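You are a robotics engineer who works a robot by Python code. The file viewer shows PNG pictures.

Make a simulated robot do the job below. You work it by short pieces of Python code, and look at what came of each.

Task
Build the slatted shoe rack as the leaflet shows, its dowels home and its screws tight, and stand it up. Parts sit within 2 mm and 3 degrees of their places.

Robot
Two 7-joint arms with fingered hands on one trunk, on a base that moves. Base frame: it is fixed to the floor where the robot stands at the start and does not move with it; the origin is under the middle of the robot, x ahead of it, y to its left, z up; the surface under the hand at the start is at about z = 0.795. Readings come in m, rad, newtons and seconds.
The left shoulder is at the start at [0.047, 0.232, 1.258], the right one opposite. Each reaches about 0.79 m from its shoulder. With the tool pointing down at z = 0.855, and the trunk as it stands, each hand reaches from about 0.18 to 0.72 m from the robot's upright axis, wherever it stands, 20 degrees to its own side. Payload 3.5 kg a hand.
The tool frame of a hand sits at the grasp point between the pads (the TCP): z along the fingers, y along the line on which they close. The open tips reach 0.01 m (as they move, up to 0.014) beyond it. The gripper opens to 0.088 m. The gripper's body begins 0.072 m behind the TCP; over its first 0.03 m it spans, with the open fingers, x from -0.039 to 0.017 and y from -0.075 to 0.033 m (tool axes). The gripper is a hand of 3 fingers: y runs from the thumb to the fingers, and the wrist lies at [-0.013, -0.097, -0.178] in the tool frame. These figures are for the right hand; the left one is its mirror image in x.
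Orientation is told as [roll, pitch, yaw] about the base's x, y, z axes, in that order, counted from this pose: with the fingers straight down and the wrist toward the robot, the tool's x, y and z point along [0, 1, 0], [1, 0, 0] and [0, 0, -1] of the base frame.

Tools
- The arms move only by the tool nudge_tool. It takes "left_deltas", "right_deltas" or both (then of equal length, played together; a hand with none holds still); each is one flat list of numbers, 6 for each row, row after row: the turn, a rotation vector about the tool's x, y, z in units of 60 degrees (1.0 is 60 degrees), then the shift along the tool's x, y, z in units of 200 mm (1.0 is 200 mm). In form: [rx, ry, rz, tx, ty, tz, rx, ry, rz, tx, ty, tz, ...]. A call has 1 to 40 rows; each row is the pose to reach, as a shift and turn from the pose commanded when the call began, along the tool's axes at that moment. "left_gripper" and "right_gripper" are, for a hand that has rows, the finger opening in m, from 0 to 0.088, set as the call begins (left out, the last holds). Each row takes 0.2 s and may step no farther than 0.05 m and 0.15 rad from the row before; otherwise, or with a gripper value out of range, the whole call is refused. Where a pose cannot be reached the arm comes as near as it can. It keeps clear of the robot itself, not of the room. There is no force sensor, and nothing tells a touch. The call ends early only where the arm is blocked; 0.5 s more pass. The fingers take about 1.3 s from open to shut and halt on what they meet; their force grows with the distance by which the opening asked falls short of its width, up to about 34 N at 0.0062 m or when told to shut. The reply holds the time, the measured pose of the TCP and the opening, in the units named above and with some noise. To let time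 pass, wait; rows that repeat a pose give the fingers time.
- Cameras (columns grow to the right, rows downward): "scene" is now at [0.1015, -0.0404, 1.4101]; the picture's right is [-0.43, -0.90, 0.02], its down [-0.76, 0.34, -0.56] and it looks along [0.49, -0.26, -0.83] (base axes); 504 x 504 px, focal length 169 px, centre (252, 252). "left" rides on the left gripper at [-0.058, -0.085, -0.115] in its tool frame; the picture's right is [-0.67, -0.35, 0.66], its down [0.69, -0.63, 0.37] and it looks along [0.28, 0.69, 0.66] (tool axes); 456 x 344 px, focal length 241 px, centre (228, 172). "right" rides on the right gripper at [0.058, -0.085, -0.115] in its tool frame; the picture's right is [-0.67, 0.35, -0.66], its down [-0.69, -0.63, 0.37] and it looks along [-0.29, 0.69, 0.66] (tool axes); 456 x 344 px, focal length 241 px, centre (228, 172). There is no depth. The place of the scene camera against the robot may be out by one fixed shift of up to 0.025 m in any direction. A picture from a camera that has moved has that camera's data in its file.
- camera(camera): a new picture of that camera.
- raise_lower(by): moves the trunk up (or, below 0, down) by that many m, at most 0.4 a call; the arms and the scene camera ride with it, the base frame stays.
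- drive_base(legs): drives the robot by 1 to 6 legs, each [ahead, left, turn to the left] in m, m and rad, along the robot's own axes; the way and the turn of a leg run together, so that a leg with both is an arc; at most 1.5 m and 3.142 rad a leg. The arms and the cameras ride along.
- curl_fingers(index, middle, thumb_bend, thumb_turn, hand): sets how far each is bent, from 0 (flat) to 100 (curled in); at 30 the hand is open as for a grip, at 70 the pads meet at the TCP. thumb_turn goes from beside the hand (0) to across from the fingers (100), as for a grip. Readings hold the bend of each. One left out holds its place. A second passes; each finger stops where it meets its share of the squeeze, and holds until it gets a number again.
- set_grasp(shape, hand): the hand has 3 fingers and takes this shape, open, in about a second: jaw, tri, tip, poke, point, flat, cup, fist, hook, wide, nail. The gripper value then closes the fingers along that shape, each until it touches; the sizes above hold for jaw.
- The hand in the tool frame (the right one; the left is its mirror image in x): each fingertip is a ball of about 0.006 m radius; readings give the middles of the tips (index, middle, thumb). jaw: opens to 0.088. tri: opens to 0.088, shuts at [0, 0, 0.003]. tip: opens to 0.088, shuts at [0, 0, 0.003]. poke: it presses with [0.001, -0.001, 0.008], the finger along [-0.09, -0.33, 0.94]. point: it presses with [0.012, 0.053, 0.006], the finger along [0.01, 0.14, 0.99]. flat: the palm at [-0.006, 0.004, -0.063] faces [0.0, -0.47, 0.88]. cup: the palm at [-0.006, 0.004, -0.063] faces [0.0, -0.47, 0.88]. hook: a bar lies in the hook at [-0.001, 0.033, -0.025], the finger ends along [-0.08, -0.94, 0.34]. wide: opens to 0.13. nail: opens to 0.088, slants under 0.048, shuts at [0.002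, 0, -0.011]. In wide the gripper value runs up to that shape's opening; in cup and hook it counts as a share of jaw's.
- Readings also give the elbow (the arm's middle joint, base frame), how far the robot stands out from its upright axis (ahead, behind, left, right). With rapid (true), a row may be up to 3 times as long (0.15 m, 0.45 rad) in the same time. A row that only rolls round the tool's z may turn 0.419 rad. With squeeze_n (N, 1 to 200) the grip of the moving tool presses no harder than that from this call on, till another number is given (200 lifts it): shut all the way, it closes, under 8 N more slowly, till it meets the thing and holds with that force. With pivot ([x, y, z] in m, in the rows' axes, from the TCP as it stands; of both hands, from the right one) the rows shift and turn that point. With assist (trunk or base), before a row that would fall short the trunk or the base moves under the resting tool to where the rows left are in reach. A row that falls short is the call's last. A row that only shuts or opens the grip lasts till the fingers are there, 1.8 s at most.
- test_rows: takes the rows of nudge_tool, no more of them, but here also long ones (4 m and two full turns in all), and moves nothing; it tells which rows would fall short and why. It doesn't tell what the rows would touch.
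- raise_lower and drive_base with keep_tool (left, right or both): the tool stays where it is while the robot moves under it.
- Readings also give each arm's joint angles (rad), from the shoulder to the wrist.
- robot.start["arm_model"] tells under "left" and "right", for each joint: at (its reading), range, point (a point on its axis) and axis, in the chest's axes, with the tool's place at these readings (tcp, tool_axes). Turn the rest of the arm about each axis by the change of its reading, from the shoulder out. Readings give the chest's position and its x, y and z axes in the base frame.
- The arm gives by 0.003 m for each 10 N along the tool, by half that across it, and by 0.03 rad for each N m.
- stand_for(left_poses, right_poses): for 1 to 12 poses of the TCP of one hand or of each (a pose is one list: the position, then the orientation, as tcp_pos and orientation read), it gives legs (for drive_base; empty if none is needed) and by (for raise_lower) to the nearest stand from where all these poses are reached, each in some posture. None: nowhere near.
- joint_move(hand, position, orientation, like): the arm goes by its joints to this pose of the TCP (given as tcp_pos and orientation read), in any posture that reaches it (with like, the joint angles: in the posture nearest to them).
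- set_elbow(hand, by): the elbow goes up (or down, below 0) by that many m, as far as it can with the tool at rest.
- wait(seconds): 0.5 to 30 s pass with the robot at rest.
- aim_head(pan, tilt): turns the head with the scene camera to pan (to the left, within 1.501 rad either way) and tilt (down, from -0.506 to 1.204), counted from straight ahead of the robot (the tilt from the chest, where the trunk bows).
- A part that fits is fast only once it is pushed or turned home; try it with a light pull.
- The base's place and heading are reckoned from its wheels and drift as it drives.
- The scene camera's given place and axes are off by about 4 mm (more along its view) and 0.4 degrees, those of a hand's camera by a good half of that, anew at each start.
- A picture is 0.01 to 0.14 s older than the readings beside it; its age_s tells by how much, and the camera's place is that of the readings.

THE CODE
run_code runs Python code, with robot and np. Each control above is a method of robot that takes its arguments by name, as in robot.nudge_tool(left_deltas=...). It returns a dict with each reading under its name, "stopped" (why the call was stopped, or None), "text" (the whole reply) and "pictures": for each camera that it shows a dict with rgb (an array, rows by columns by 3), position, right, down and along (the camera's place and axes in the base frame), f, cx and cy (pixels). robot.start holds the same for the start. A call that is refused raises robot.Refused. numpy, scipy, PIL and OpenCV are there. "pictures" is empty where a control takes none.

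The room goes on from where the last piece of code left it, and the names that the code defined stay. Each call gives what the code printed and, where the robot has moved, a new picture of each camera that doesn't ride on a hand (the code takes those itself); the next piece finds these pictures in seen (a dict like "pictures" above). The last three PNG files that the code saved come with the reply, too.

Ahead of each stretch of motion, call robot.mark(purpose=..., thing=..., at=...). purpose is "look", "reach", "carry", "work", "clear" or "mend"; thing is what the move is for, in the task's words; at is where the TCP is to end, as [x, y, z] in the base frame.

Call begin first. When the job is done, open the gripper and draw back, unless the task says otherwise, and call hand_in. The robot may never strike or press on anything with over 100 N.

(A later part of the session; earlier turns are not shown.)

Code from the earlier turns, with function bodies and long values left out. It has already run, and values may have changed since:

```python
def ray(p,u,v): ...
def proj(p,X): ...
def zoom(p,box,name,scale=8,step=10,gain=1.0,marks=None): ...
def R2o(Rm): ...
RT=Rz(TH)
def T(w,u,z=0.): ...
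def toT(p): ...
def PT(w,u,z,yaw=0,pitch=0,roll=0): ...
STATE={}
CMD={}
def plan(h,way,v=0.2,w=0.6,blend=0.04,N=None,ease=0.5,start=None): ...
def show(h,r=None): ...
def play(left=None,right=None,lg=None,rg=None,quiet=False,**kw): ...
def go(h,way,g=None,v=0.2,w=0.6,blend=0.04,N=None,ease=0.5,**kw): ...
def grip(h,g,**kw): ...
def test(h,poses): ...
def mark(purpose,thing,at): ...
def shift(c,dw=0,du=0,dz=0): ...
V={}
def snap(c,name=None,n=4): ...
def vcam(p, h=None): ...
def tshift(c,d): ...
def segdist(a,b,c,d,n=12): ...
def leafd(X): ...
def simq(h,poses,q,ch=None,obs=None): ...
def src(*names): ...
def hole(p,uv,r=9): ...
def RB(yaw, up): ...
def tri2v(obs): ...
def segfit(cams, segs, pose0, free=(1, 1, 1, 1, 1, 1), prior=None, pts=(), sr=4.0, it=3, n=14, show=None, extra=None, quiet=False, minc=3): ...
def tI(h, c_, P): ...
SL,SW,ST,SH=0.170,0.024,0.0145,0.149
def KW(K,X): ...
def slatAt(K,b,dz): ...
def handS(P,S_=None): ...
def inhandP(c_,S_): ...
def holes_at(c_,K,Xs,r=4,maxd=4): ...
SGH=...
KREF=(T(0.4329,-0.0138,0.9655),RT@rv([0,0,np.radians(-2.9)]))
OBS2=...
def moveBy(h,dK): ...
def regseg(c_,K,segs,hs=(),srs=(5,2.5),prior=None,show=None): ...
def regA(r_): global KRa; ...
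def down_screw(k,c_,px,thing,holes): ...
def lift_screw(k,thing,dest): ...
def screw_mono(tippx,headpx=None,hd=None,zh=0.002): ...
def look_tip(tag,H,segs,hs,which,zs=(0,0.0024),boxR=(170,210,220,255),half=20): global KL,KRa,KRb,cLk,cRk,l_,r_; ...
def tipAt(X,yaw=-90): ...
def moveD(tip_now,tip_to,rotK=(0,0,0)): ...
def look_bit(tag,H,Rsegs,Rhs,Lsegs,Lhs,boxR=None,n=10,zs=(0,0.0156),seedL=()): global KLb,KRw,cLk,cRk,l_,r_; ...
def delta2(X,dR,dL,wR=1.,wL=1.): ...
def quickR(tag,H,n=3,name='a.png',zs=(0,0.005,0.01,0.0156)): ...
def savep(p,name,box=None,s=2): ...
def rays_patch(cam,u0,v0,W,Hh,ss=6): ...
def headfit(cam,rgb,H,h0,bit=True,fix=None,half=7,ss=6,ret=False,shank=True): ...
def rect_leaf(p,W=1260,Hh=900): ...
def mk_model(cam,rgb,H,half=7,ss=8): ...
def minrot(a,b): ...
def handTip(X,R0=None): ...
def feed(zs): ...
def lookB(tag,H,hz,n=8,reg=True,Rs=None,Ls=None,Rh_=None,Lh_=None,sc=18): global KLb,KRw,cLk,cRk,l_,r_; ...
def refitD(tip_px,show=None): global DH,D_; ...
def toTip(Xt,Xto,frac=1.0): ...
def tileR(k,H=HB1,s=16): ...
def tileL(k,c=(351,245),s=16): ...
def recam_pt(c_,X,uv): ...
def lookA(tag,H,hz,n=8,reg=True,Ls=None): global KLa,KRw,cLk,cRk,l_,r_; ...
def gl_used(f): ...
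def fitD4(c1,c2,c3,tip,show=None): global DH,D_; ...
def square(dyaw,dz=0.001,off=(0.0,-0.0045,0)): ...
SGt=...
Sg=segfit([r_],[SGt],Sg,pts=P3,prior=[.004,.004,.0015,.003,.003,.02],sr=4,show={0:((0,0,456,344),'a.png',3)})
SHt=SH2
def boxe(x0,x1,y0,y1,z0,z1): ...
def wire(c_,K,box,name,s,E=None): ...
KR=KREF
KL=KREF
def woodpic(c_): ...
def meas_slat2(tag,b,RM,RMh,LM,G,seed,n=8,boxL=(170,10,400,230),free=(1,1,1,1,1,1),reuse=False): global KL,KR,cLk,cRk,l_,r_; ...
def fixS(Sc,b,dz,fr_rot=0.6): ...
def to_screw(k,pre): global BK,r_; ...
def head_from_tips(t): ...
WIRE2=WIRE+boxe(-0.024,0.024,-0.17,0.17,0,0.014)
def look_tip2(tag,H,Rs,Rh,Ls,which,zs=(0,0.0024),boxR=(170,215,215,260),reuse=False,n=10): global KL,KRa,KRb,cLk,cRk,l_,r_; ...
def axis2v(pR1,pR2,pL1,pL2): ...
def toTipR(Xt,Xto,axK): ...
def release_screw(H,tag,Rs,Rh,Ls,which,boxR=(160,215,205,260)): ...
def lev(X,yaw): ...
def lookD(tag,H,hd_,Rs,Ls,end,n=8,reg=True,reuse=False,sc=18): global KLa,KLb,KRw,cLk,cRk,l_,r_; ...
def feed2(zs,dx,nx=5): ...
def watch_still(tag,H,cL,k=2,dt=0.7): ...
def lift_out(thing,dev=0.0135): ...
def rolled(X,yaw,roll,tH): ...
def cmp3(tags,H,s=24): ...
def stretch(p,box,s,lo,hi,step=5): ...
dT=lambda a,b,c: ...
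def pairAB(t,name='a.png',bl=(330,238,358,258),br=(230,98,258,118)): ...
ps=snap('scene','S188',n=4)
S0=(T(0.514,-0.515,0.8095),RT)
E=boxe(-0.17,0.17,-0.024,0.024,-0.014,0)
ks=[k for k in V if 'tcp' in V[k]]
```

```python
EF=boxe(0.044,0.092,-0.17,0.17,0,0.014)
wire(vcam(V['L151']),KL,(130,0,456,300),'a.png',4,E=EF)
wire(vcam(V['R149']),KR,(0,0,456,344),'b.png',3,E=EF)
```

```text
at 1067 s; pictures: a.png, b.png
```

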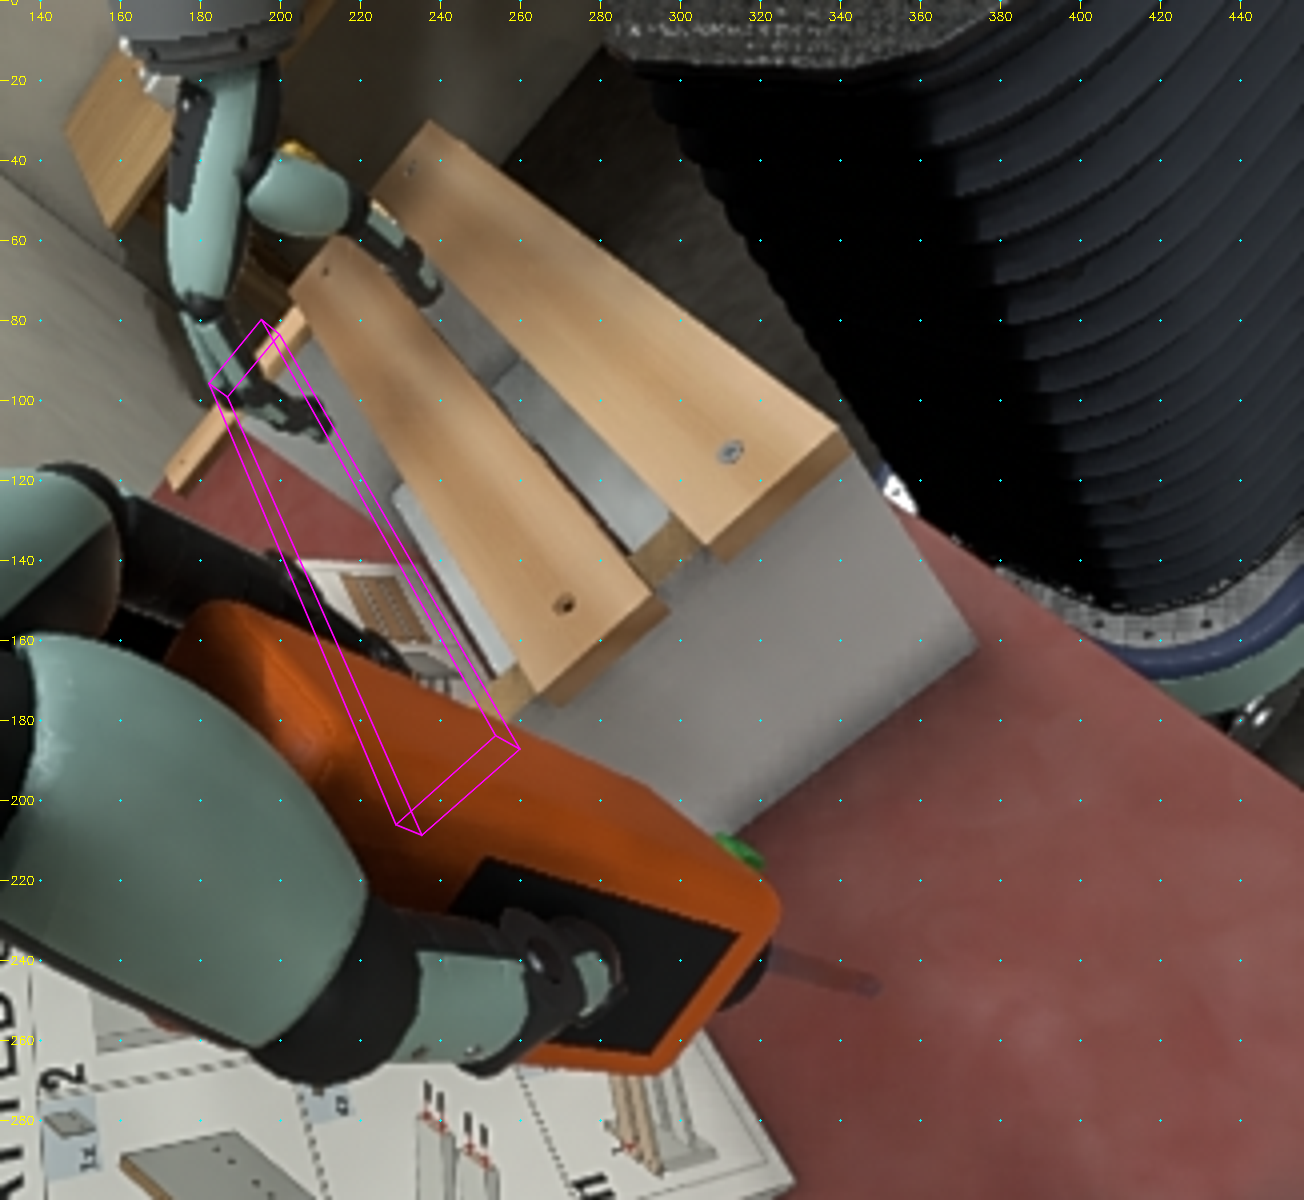

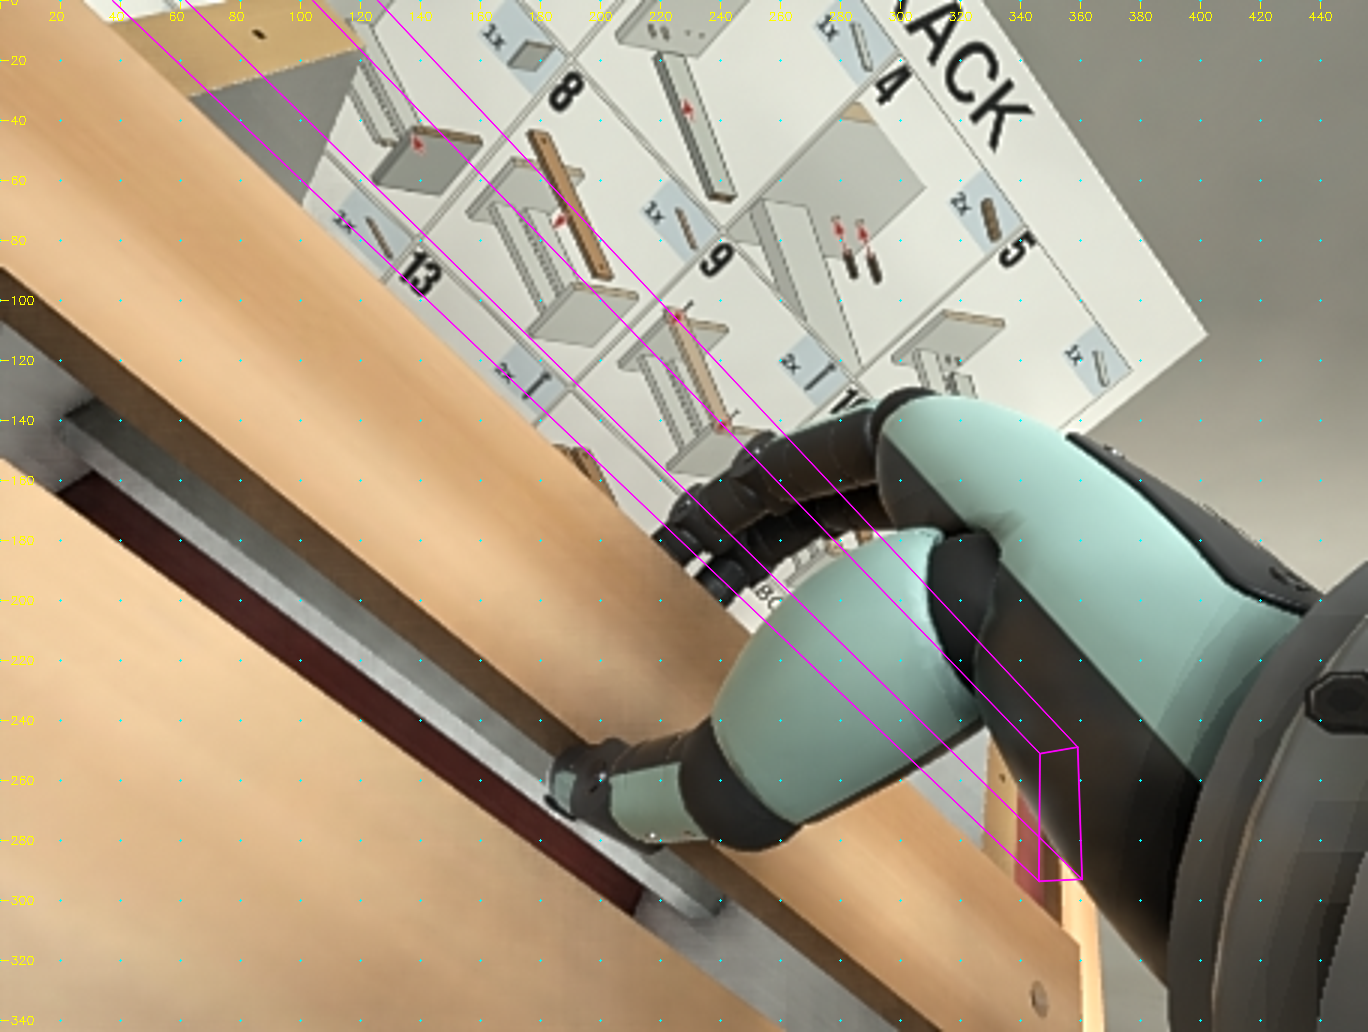

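```python
zoom(ps,(0,90,220,230),'a.png',scale=6,step=20,gain=1.3); zoom(V['R188'],(280,80,360,150),'b.png',scale=12,step=10,gain=1.3)
```

```text
at 1067 s; pictures: a.png, b.png
```

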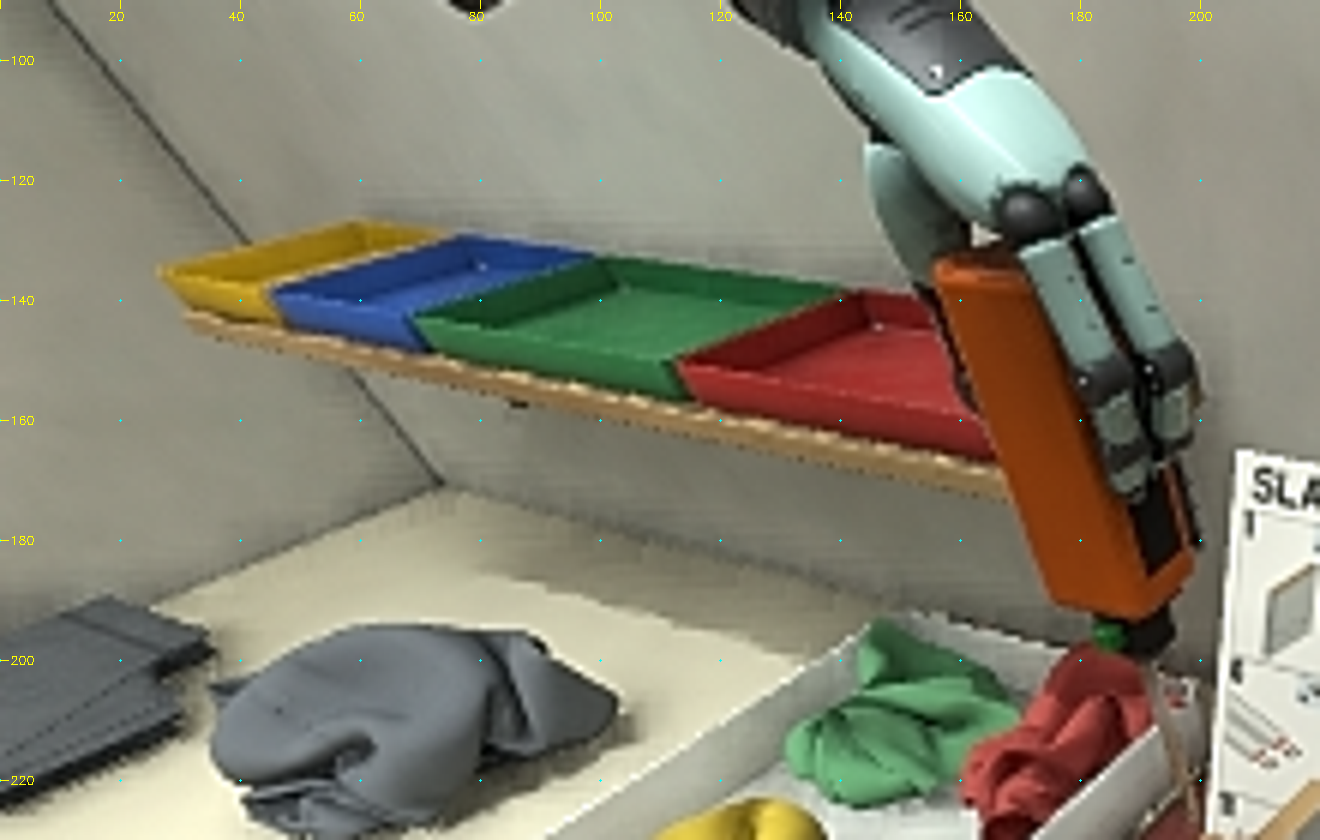

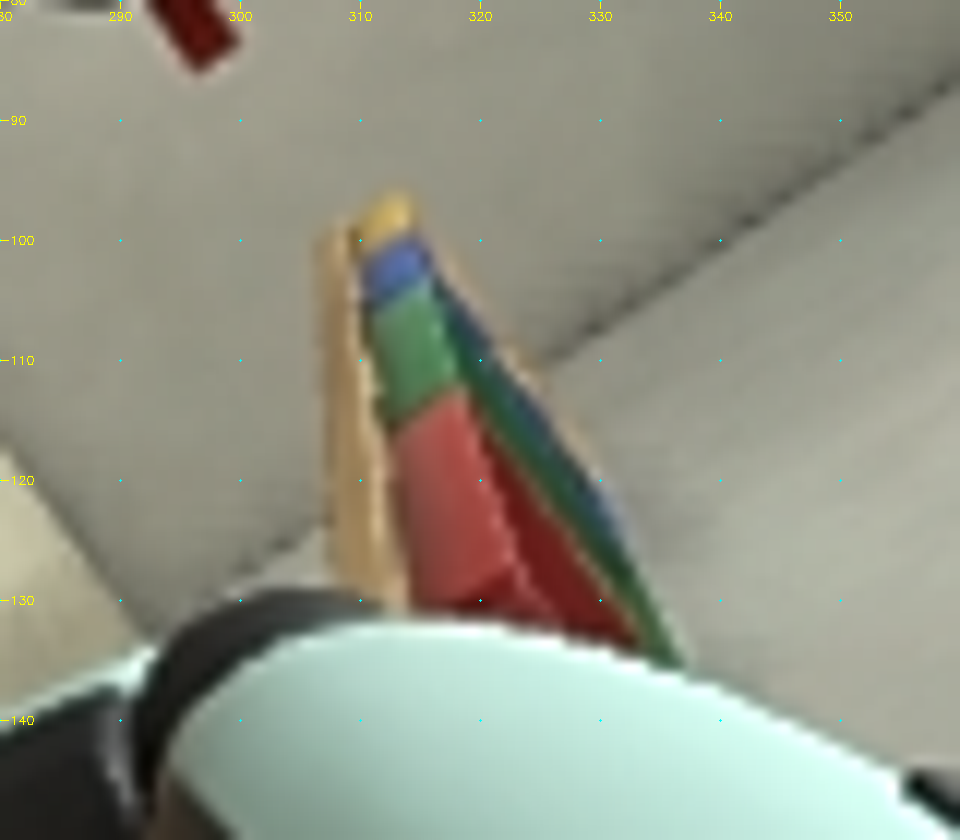

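```python
cR=vcam(V['R188'])
X,e=tri2v([(ps,(113,150.5)),(cR,(318.5,112.5))]); print('red bin far-left front top',toT(X),e)
o,d=ray(cR,323,126.5); 
# the near front corner: same w and z as the above
oT,dT_=toT(o),RT.T@d; t=(toT(X)[0]-oT[0])/dT_[0]; print(oT+t*dT_)
waitF=PT(0.53,0.268,1.108,-90)
wayL=[PT(0.48,0.215,1.18,-94),waitF]
rowsL=plan('left',wayL,v=0.15); print(len(rowsL)); test('left',rowsL)
wayR=[(T(0.485,-0.32,1.04),RB(97,8)),PT(0.515,-0.49,0.95,90),PT(0.515,-0.516,0.8095+0.047,90)]
rowsR=plan('right',wayR,v=0.2); print(len(rowsR)); test('right',rowsR)
print(simq('right',rowsR,np.array(STATE['right_joints']) if 'right_joints' in STATE else None,obs=OBS2) if 'right_joints' in STATE else list(STATE.keys()))
```

```text
red bin far-left front top [0.6473 0.7043 1.0894] [[0.3, 3.0], [2.8, -0.4]]
[0.6473 0.4626 1.0787]
9
every row is in reach
left fingertips at the last pose, as now bent (base frame): [[0.573, 0.08, 1.104], [0.587, 0.08, 1.105], [0.584, 0.13, 1.104]]
12
every row is in reach
right fingertips at the last pose, as now bent (base frame): [[0.338, -0.628, 0.853], [0.352, -0.632, 0.853], [0.336, -0.658, 0.854]]
['stopped', 'text', 'clock', 'left_tcp_pos', 'left_orientation', 'left_grip_width', 'left_shape', 'left_bend', 'left_fingertips', 'left_joint angles', 'left_elbow', 'right_tcp_pos', 'right_orientation', 'right_grip_width', 'right_shape', 'right_bend', 'right_fingertips', 'right_joint angles', 'right_elbow', "left joints allow a turn about the tool's z of", 'trunk travel left (down, up)', 'robot x, y, heading', 'stands out', 'chest position', 'chest axes', 'head pan, tilt']
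at 1067 s; pictures: scene
```

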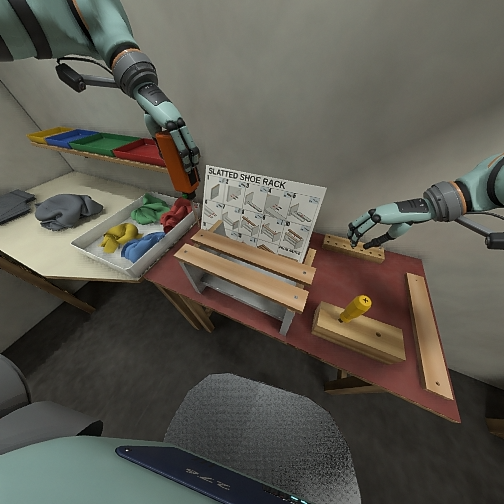

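```python
print(simq('right',rowsR,np.array(STATE['right_joint angles']),obs=OBS2))
rowsR=plan('right',wayR,v=0.2,N=13); rowsL=plan('left',wayL,N=13)
mark('reach','far slat',wayR[-1][0])
play(left=rowsL,right=rowsR,rg=0.072)
pr=snap('right','R189',n=8); pl=snap('left','L189',n=8); r_=vcam(pr); l_=vcam(pl)
S0=(T(0.514,-0.515,0.8095),RT); wire(r_,S0,(0,0,456,344),'a.png',3,E=boxe(-0.17,0.17,-0.024,0.024,-0.014,0))
wire(l_,KL,(130,0,456,300),'b.png',4,E=EF)
```

```text
(array([ 0.5619,  1.4752, -0.6365,  1.5324,  2.5642, -1.3718, -1.0619]), {'e': 0.0, 'm': 0.203, 'yellow': 0.082, 'A': 0.365, 'B': 0.102, 'leaf': 0.174, 'body': 0.292}, array([ 0.26, -0.68,  1.11]))
left t=1070.8 T [0.5325 0.2675 1.1098] rpy [  0.4  -0.1 -89.9] dev mm [ 2.5 -0.5  1.8] deg [-0.11 -0.4   0.09] grip 0.0341 elb [0.3  0.22 1.23] q [ 1.93  0.9  -2.19  0.27 -1.16  2.55  0.24] 
right t=1070.8 T [ 0.514  -0.5156  0.8558] rpy [-0.2  0.  89.8] dev mm [-1.   0.4 -0.7] deg [-0.   -0.23 -0.18] grip 0.0715 elb [ 0.26 -0.68  1.11] q [ 0.57  1.52 -0.67  1.57  2.58 -1.33 -1.07]
at 1071 s; pictures: scene, a.png, b.png
```

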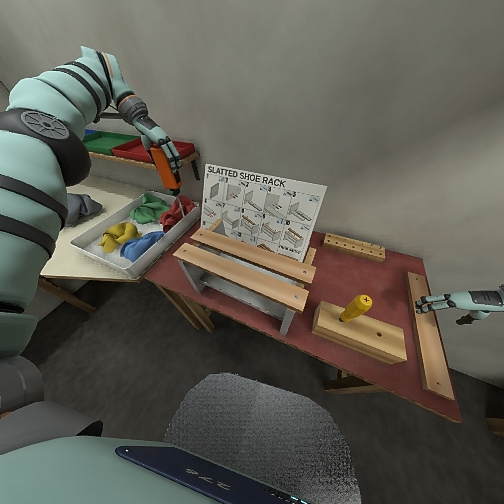

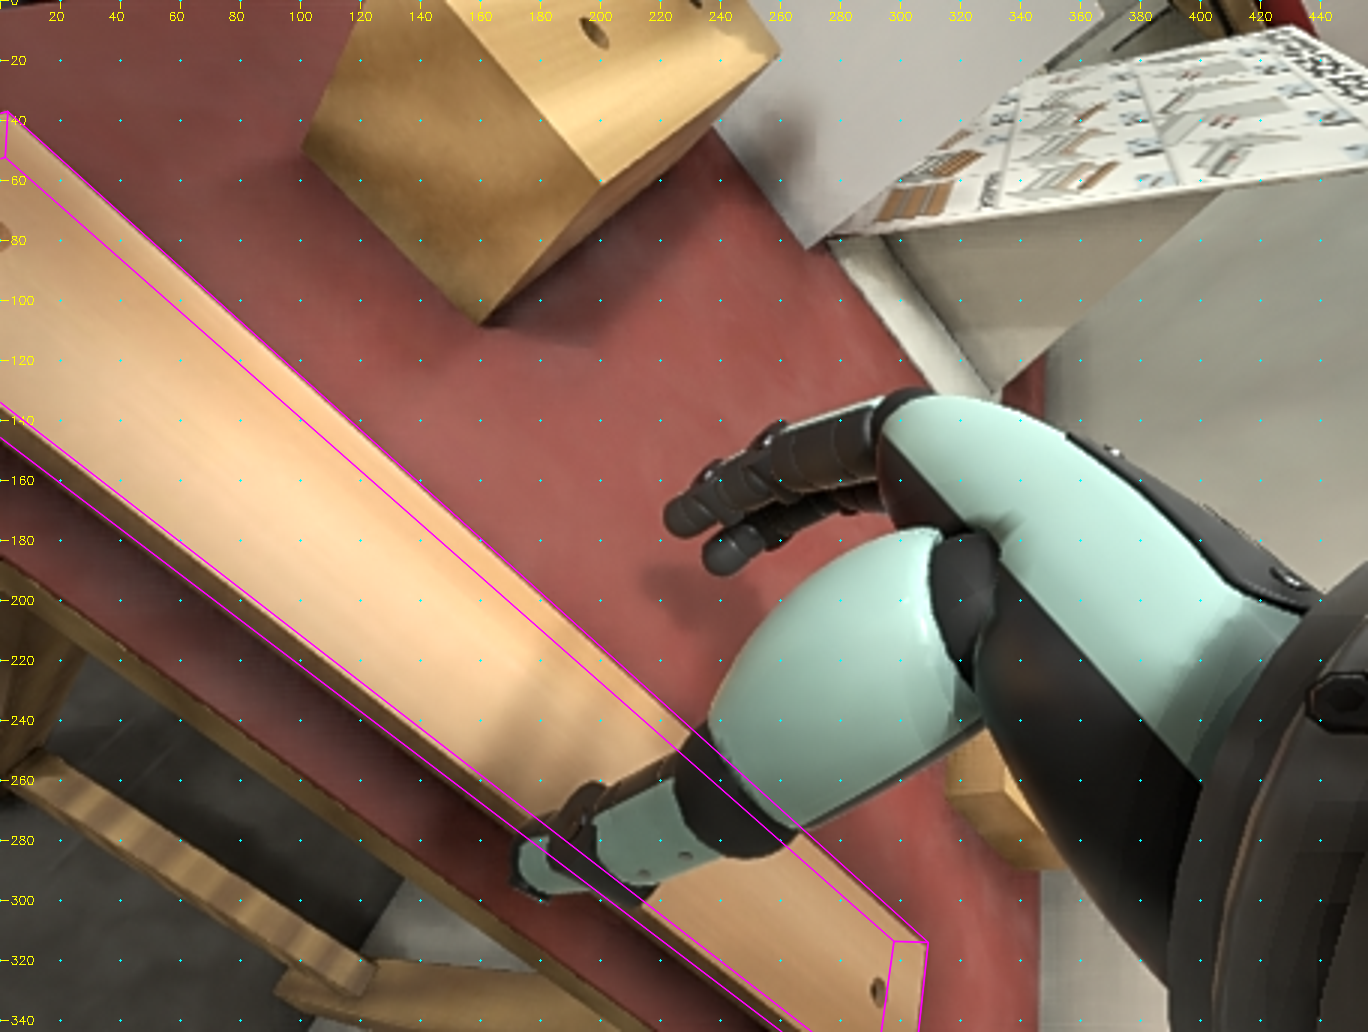

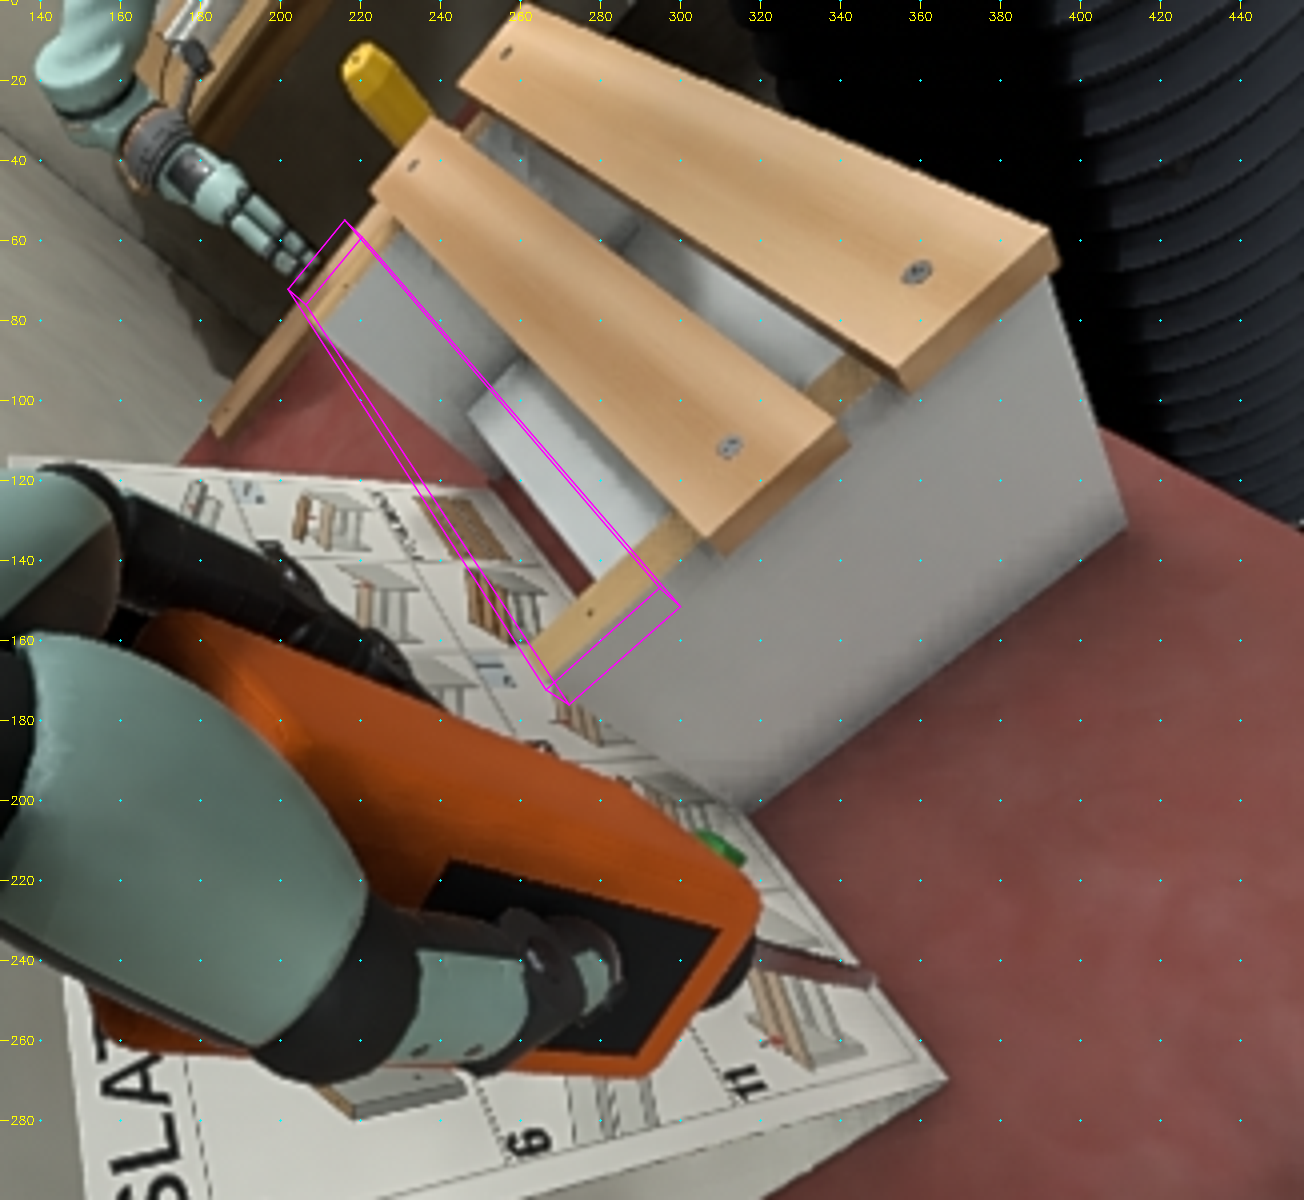

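```python
S0=(T(0.514,-0.515,0.8095),RT)
Sg=segfit([r_],[SGt],S0,pts=holes_at(r_,S0,[[SH,0,0]],r=4,maxd=5),free=(1,1,0,0,0,1),prior=[.005]*3+[.02]*3,sr=4,it=2,quiet=True)
Sg=segfit([r_],[SGt],Sg,pts=holes_at(r_,Sg,[[SH,0,0]],r=4,maxd=5),free=(1,1,1,0,0,1),prior=[.005,.005,.002]+[.02]*3,sr=2.5)
print(toT(Sg[0]),(RT.T@Sg[1]).round(4))
wire(r_,Sg,(0,0,456,344),'a.png',3,E=boxe(-0.17,0.17,-0.024,0.024,-0.014,0))
print(tI('right',r_,Sg))
```

```text
fit T [ 0.5122 -0.5165  0.8101] d mm [-0.8 -0.3  0.6] deg [0.   0.   0.01] sd [0.42 0.12 0.25 0.03] | 0:14 -0.00/0.00 0:6 0.11/0.05 0:14 -0.00/0.03 0:5 0.01/0.00 0:5 -0.20/0.12 | pts [[0.2, 0.7]]
[ 0.5122 -0.5165  0.8101] [[ 1.      0.0046  0.    ]
 [-0.0046  1.      0.    ]
 [ 0.      0.      1.    ]]
(array([ 0.002 , -0.0008,  0.0457]), array([[-1.    ,  0.0003, -0.0038],
       [ 0.0003,  1.    ,  0.0005],
       [ 0.0039,  0.0005, -1.    ]]))
at 1071 s; pictures: a.png
```

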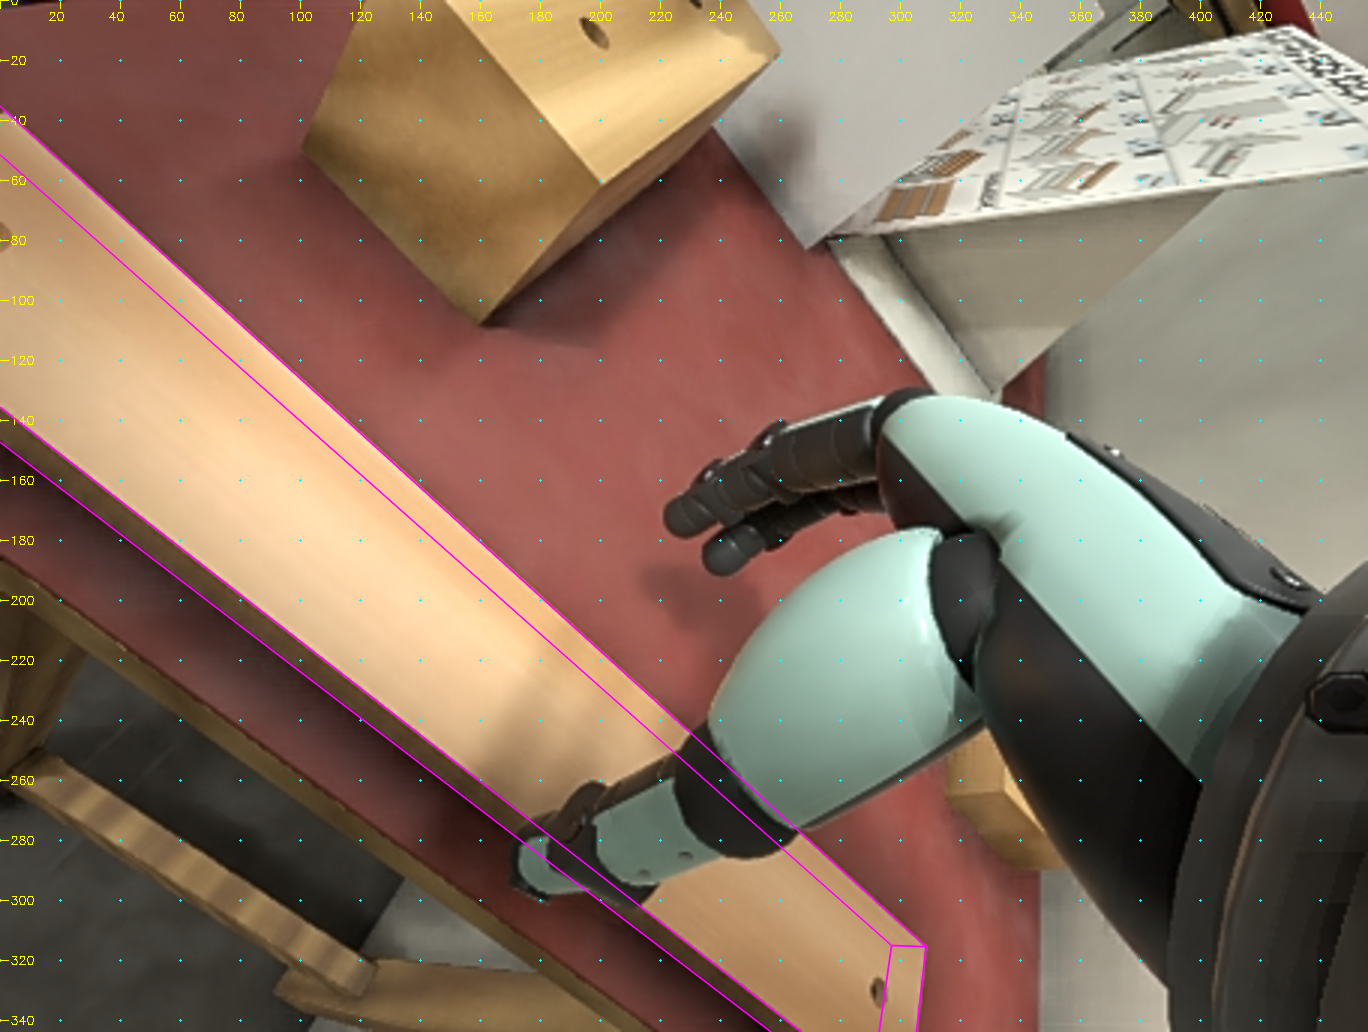

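```python
St=tI('right',r_,Sg)
d=St[0]-np.array([0.005,-0.0005,-0.0026]); c0=CMD['right']; g_=tshift(c0,d)
mark('reach','far slat',g_[0])
go('right',[tshift(c0,[d[0],d[1],d[2]-0.02]),g_],v=0.08,blend=0.01)
grip('right',0.03,squeeze_n=14); print(STATE['right_fingertips'])
mark('carry','far slat',handS(slatAt(KREF,0.068,0.0))[0])
go('right',[shift(CMD['right'],dz=0.03)],v=0.06); print(STATE['right_fingertips'])
pr=snap('right','R190',n=8); r_=vcam(pr)
S=inhandP(r_,SHt)
S=segfit([r_],[SGH],S,prior=[.003]*3+[.02]*3,sr=5,it=2,quiet=True)
S=segfit([r_],[SGH],S,pts=holes_at(r_,S,[[SH,0,0]],r=4,maxd=4),prior=[.003]*3+[.02]*3,sr=2.5)
print(tI('right',r_,S)); wire(r_,S,(0,0,456,344),'a.png',3,E=boxe(-0.17,0.17,-0.024,0.024,-0.014,0))
```

```text
right t=1072.4 T [ 0.5173 -0.5171  0.8079] rpy [-0.1 -0.1 89.8] dev mm [-0.8 -0.7 -0.3] deg [ 0.06 -0.11 -0.18] grip 0.0715 elb [ 0.26 -0.68  1.08] q [ 0.55  1.41 -0.69  1.49  2.51 -1.3  -1.14] 
right t=1073.7 T [ 0.5172 -0.517   0.8077] rpy [-0.1  0.  89.8] dev mm [-0.9 -0.6 -0.5] deg [-0.   -0.11 -0.18] grip 0.0427 elb [ 0.26 -0.68  1.08] q [ 0.55  1.41 -0.69  1.49  2.51 -1.3  -1.14] 
[[0.0073, 0.0272, 0.0026], [-0.0081, 0.0285, 0.0035], [0.0006, -0.0279, 0.0012]]
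right t=1075.2 T [ 0.5183 -0.5164  0.8374] rpy [-0.2  0.  89.8] dev mm [ 0.3 -0.1 -0.8] deg [-0.   -0.23 -0.18] grip 0.0414 elb [ 0.26 -0.68  1.1 ] q [ 0.56  1.47 -0.66  1.54  2.55 -1.33 -1.09] 
[[0.0073, 0.0272, 0.0026], [-0.0073, 0.027, 0.0033], [0.0006, -0.0279, 0.0012]]
fit T [ 0.5267 -0.5175  0.8396] d mm [ 0.8  0.1 -0.1] deg [-0.    0.08  0.05] sd [1.07 0.16 0.27 0.19 0.12 0.08] | 0:14 -0.01/0.06 0:6 0.05/0.53 0:14 0.01/0.02 0:4 -0.00/0.00 0:3 0.06/0.10 0:8 -0.00/0.05 0:4 -0.00/0.00 | pts []
(array([-0.0084, -0.001 , -0.0021]), array([[-0.9999, -0.0008, -0.0116],
       [-0.0008,  1.    ,  0.0011],
       [ 0.0116,  0.0011, -0.9999]]))
at 1075 s; pictures: scene, a.png
```

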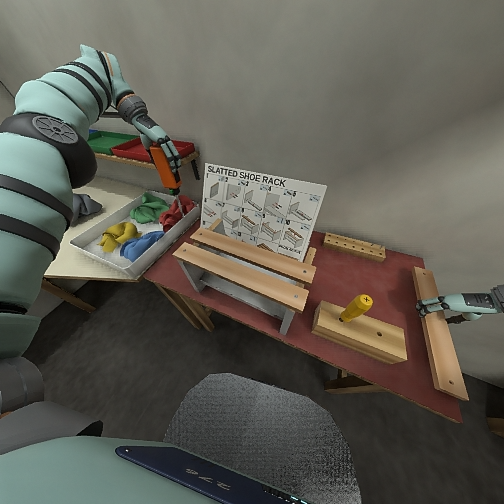

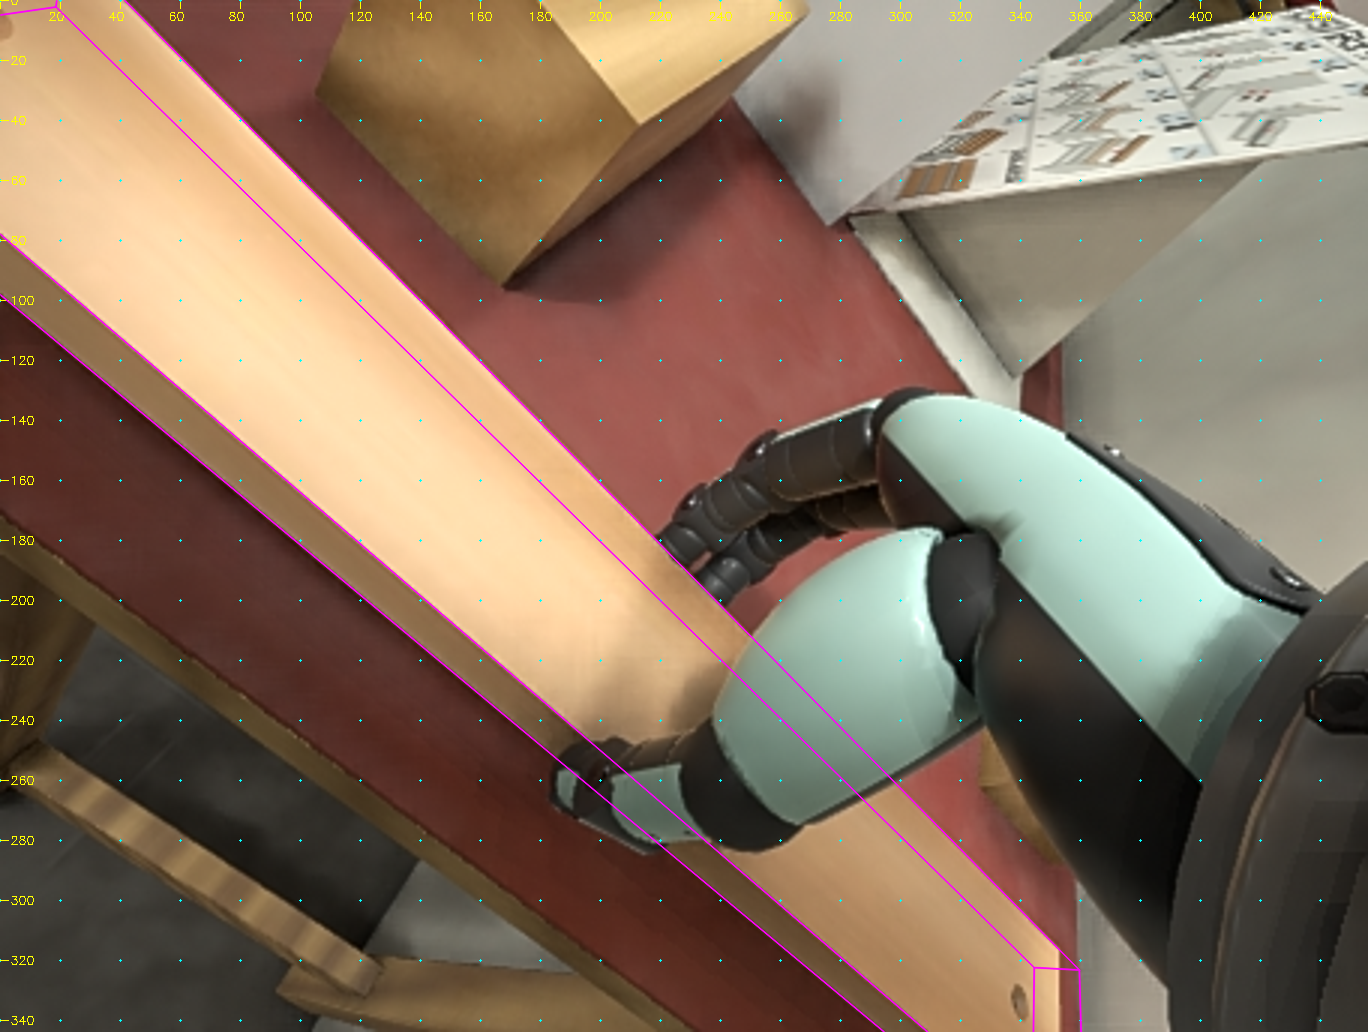

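```python
Sh=tI('right',r_,S); S=inhandP(r_,(np.array([0.005,Sh[0][1],Sh[0][2]]),Sh[1]))
h=hole(r_,np.array([339.5,334.]),5); print(h)
S=segfit([r_],[SGH],S,pts=[(0,[SH,0,0],h,0.3)],prior=[.003]*3+[.02]*3,sr=2.5)
SHt=tI('right',r_,S); print(SHt); wire(r_,S,(256,244,400,344),'a.png',7,E=boxe(-0.17,0.17,-0.024,0.024,-0.014,0))
bF=0.068
tgt=handS(slatAt(KREF,bF,0.028)); print(toT(tgt[0]),np.degrees(R2o(RT.T@tgt[1])))
wayR=[PT(0.55,-0.505,0.96,76),PT(0.55,-0.44,1.04,45),PT(0.53,-0.27,1.05,12),PT(0.505,-0.08,1.04,0),tgt]
rowsR=plan('right',wayR,v=0.18); print(len(rowsR)); test('right',rowsR); print(simq('right',rowsR,np.array(STATE['right_joint angles']),obs=OBS2))
for p_,Rm in rowsR:
    Sx=(p_+Rm@SHt[0],Rm@SHt[1]); cs=[KW(Sx,[sx*0.17,sy*0.024,-0.014]) for sx in(-1,1) for sy in (-1,1)]
    print(toT(p_).round(3),'ends',toT(KW(Sx,[-0.17,0,-0.014])).round(3),toT(KW(Sx,[0.17,0,-0.014])).round(3),'leaf %.3f'%min(leafd(c) for c in cs),'yel %.3f'%(segdist(KW(Sx,[-0.17,0,-0.007]),KW(Sx,[0.17,0,-0.007]),OBS2['yellow'][0],OBS2['yellow'][1])-0.04))
```

```text
[339.6038 333.5953]
fit T [ 0.5141 -0.5175  0.8397] d mm [ 0.8 -0.   0.2] deg [ 0.01 -0.05 -0.03] sd [0.84 0.15 0.25 0.18 0.1  0.07] | 0:14 -0.01/0.06 0:6 0.10/0.04 0:14 -0.01/0.03 0:5 -0.01/0.00 0:5 -0.09/0.00 0:8 -0.02/0.04 0:5 -0.02/0.00 | pts [[0.3, 0.3]]
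(array([ 0.0042, -0.0011, -0.0023]), array([[-0.9999, -0.0014, -0.0107],
       [-0.0014,  1.    ,  0.001 ],
       [ 0.0107,  0.001 , -0.9999]]))
[ 0.5017 -0.0215  1.0052] [-0.6127 -0.0562 -2.8194]
22
every row is in reach
right fingertips at the last pose, as now bent (base frame): [[0.501, -0.17, 1.001], [0.496, -0.183, 1.002], [0.446, -0.157, 1.002]]
(array([ 1.8793,  0.3601, -1.3451,  1.5436,  1.7788, -2.0377,  2.454 ]), {'e': 0.0, 'm': 0.267, 'yellow': 0.114, 'A': 0.134, 'B': 0.064, 'leaf': 0.1, 'body': 0.208}, array([ 0.42, -0.31,  1.2 ]))
[ 0.52  -0.516  0.845] ends [ 0.346 -0.514  0.835] [ 0.686 -0.519  0.832] leaf 0.364 yel 0.191
[ 0.525 -0.514  0.866] ends [ 0.351 -0.505  0.857] [ 0.691 -0.524  0.853] leaf 0.367 yel 0.182
[ 0.534 -0.511  0.9  ] ends [ 0.361 -0.49   0.89 ] [ 0.698 -0.532  0.886] leaf 0.368 yel 0.168
[ 0.543 -0.507  0.935] ends [ 0.372 -0.473  0.925] [ 0.705 -0.541  0.921] leaf 0.357 yel 0.150
[ 0.549 -0.496  0.966] ends [ 0.383 -0.443  0.957] [ 0.706 -0.548  0.953] leaf 0.336 yel 0.119
[ 0.55  -0.482  0.988] ends [ 0.392 -0.41   0.978] [ 0.7   -0.553  0.975] leaf 0.311 yel 0.085
[ 0.55  -0.468  1.006] ends [ 0.401 -0.376  0.996] [ 0.69  -0.556  0.993] leaf 0.286 yel 0.054
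[ 0.55  -0.452  1.023] ends [ 0.413 -0.343  1.013] [ 0.678 -0.556  1.009] leaf 0.261 yel 0.033
[ 0.548 -0.43   1.036] ends [ 0.426 -0.306  1.026] [ 0.663 -0.55   1.022] leaf 0.234 yel 0.024
[ 0.545 -0.401  1.042] ends [ 0.439 -0.263  1.032] [ 0.645 -0.533  1.029] leaf 0.204 yel 0.036
[ 0.541 -0.365  1.044] ends [ 0.452 -0.215  1.035] [ 0.624 -0.508  1.031] leaf 0.175 yel 0.063
[ 0.537 -0.329  1.047] ends [ 0.467 -0.17   1.037] [ 0.602 -0.482  1.033] leaf 0.155 yel 0.087
[ 0.533 -0.293  1.048] ends [ 0.482 -0.127  1.039] [ 0.579 -0.452  1.035] leaf 0.142 yel 0.102
[ 0.528 -0.257  1.049] ends [ 0.492 -0.087  1.039] [ 0.561 -0.42   1.035] leaf 0.133 yel 0.108
[ 0.524 -0.221  1.047] ends [ 0.496 -0.049  1.038] [ 0.548 -0.385  1.034] leaf 0.129 yel 0.108
[ 0.519 -0.185  1.046] ends [ 0.498 -0.012  1.036] [ 0.537 -0.35   1.032] leaf 0.126 yel 0.105
[ 0.514 -0.149  1.044] ends [0.5   0.024 1.034] [ 0.525 -0.315  1.03 ] leaf 0.123 yel 0.099
[ 0.509 -0.113  1.042] ends [0.502 0.061 1.032] [ 0.514 -0.279  1.028] leaf 0.120 yel 0.090
[ 0.505 -0.078  1.035] ends [0.505 0.096 1.025] [ 0.504 -0.244  1.022] leaf 0.114 yel 0.085
[ 0.503 -0.047  1.02 ] ends [0.507 0.128 1.009] [ 0.497 -0.212  1.008] leaf 0.104 yel 0.089
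[ 0.502 -0.028  1.009] ends [0.509 0.146 0.997] [ 0.493 -0.193  0.997] leaf 0.097 yel 0.095
[ 0.502 -0.021  1.005] ends [0.509 0.153 0.994] [ 0.492 -0.187  0.994] leaf 0.095 yel 0.098
at 1075 s; pictures: scene, a.png
```

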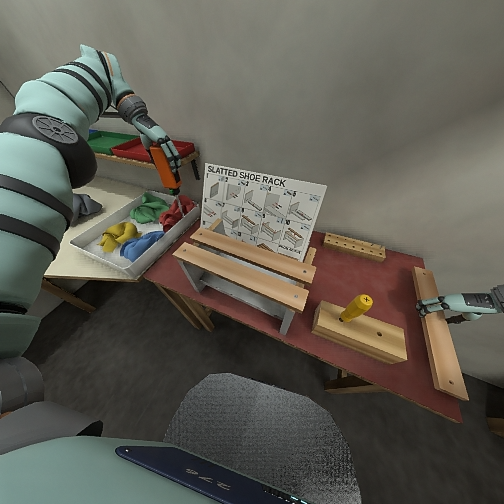

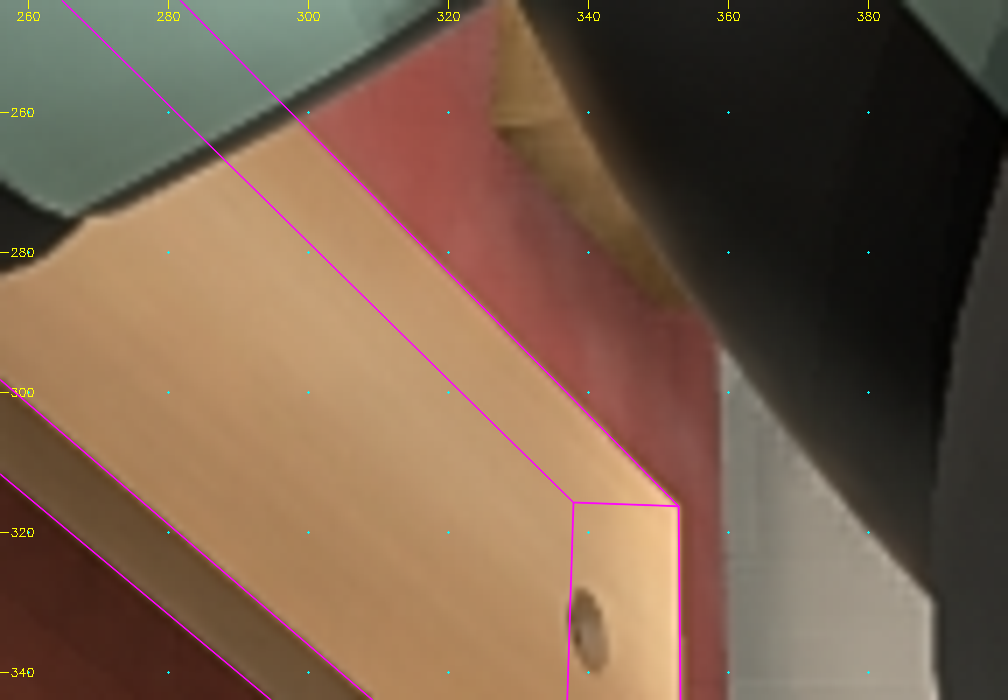

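```python
mark('carry','far slat',tgt[0])
play(right=rowsR); print(STATE['right_fingertips']); show('left')
pr=snap('right','R191',n=8); pl=snap('left','L191',n=8); r_=vcam(pr); l_=vcam(pl)
EK=WIRE2+boxe(-0.024,0.024,-0.17,0.17,0,0.014)
S=inhandP(r_,SHt); ES=boxe(-0.17,0.17,-0.024,0.024,-0.014,0)
pk=lambda c_,P,G_:[proj(c_,[KW(P,s_[0]),KW(P,s_[1])]) for s_ in G_]
zoom(pr,(0,0,456,344),'a.png',scale=3,step=20); zoom(pl,(160,0,440,230),'b.png',scale=5,step=20)
```

```text
right t=1080.7 T [ 0.5013 -0.0213  1.0041] rpy [-0.6 -0.  -2.9] dev mm [-0.3  0.2 -1.1] deg [-0.01  0.06 -0.06] grip 0.0411 elb [ 0.42 -0.32  1.2 ] q [ 1.89  0.36 -1.36  1.56  1.78 -2.02  2.46] 
[[0.0088, 0.027, 0.0032], [-0.0073, 0.027, 0.0033], [-0.0014, -0.0275, 0.002]]
left t=1080.7 T [0.5328 0.2704 1.108 ] rpy [  0.4  -0.2 -89.9] dev mm [2.8 2.4 0. ] deg [-0.23 -0.4   0.09] grip 0.0341 elb [0.3  0.22 1.23] q [ 1.91  0.87 -2.22  0.21 -1.19  2.62  0.18]
at 1081 s; pictures: scene, a.png, b.png
```

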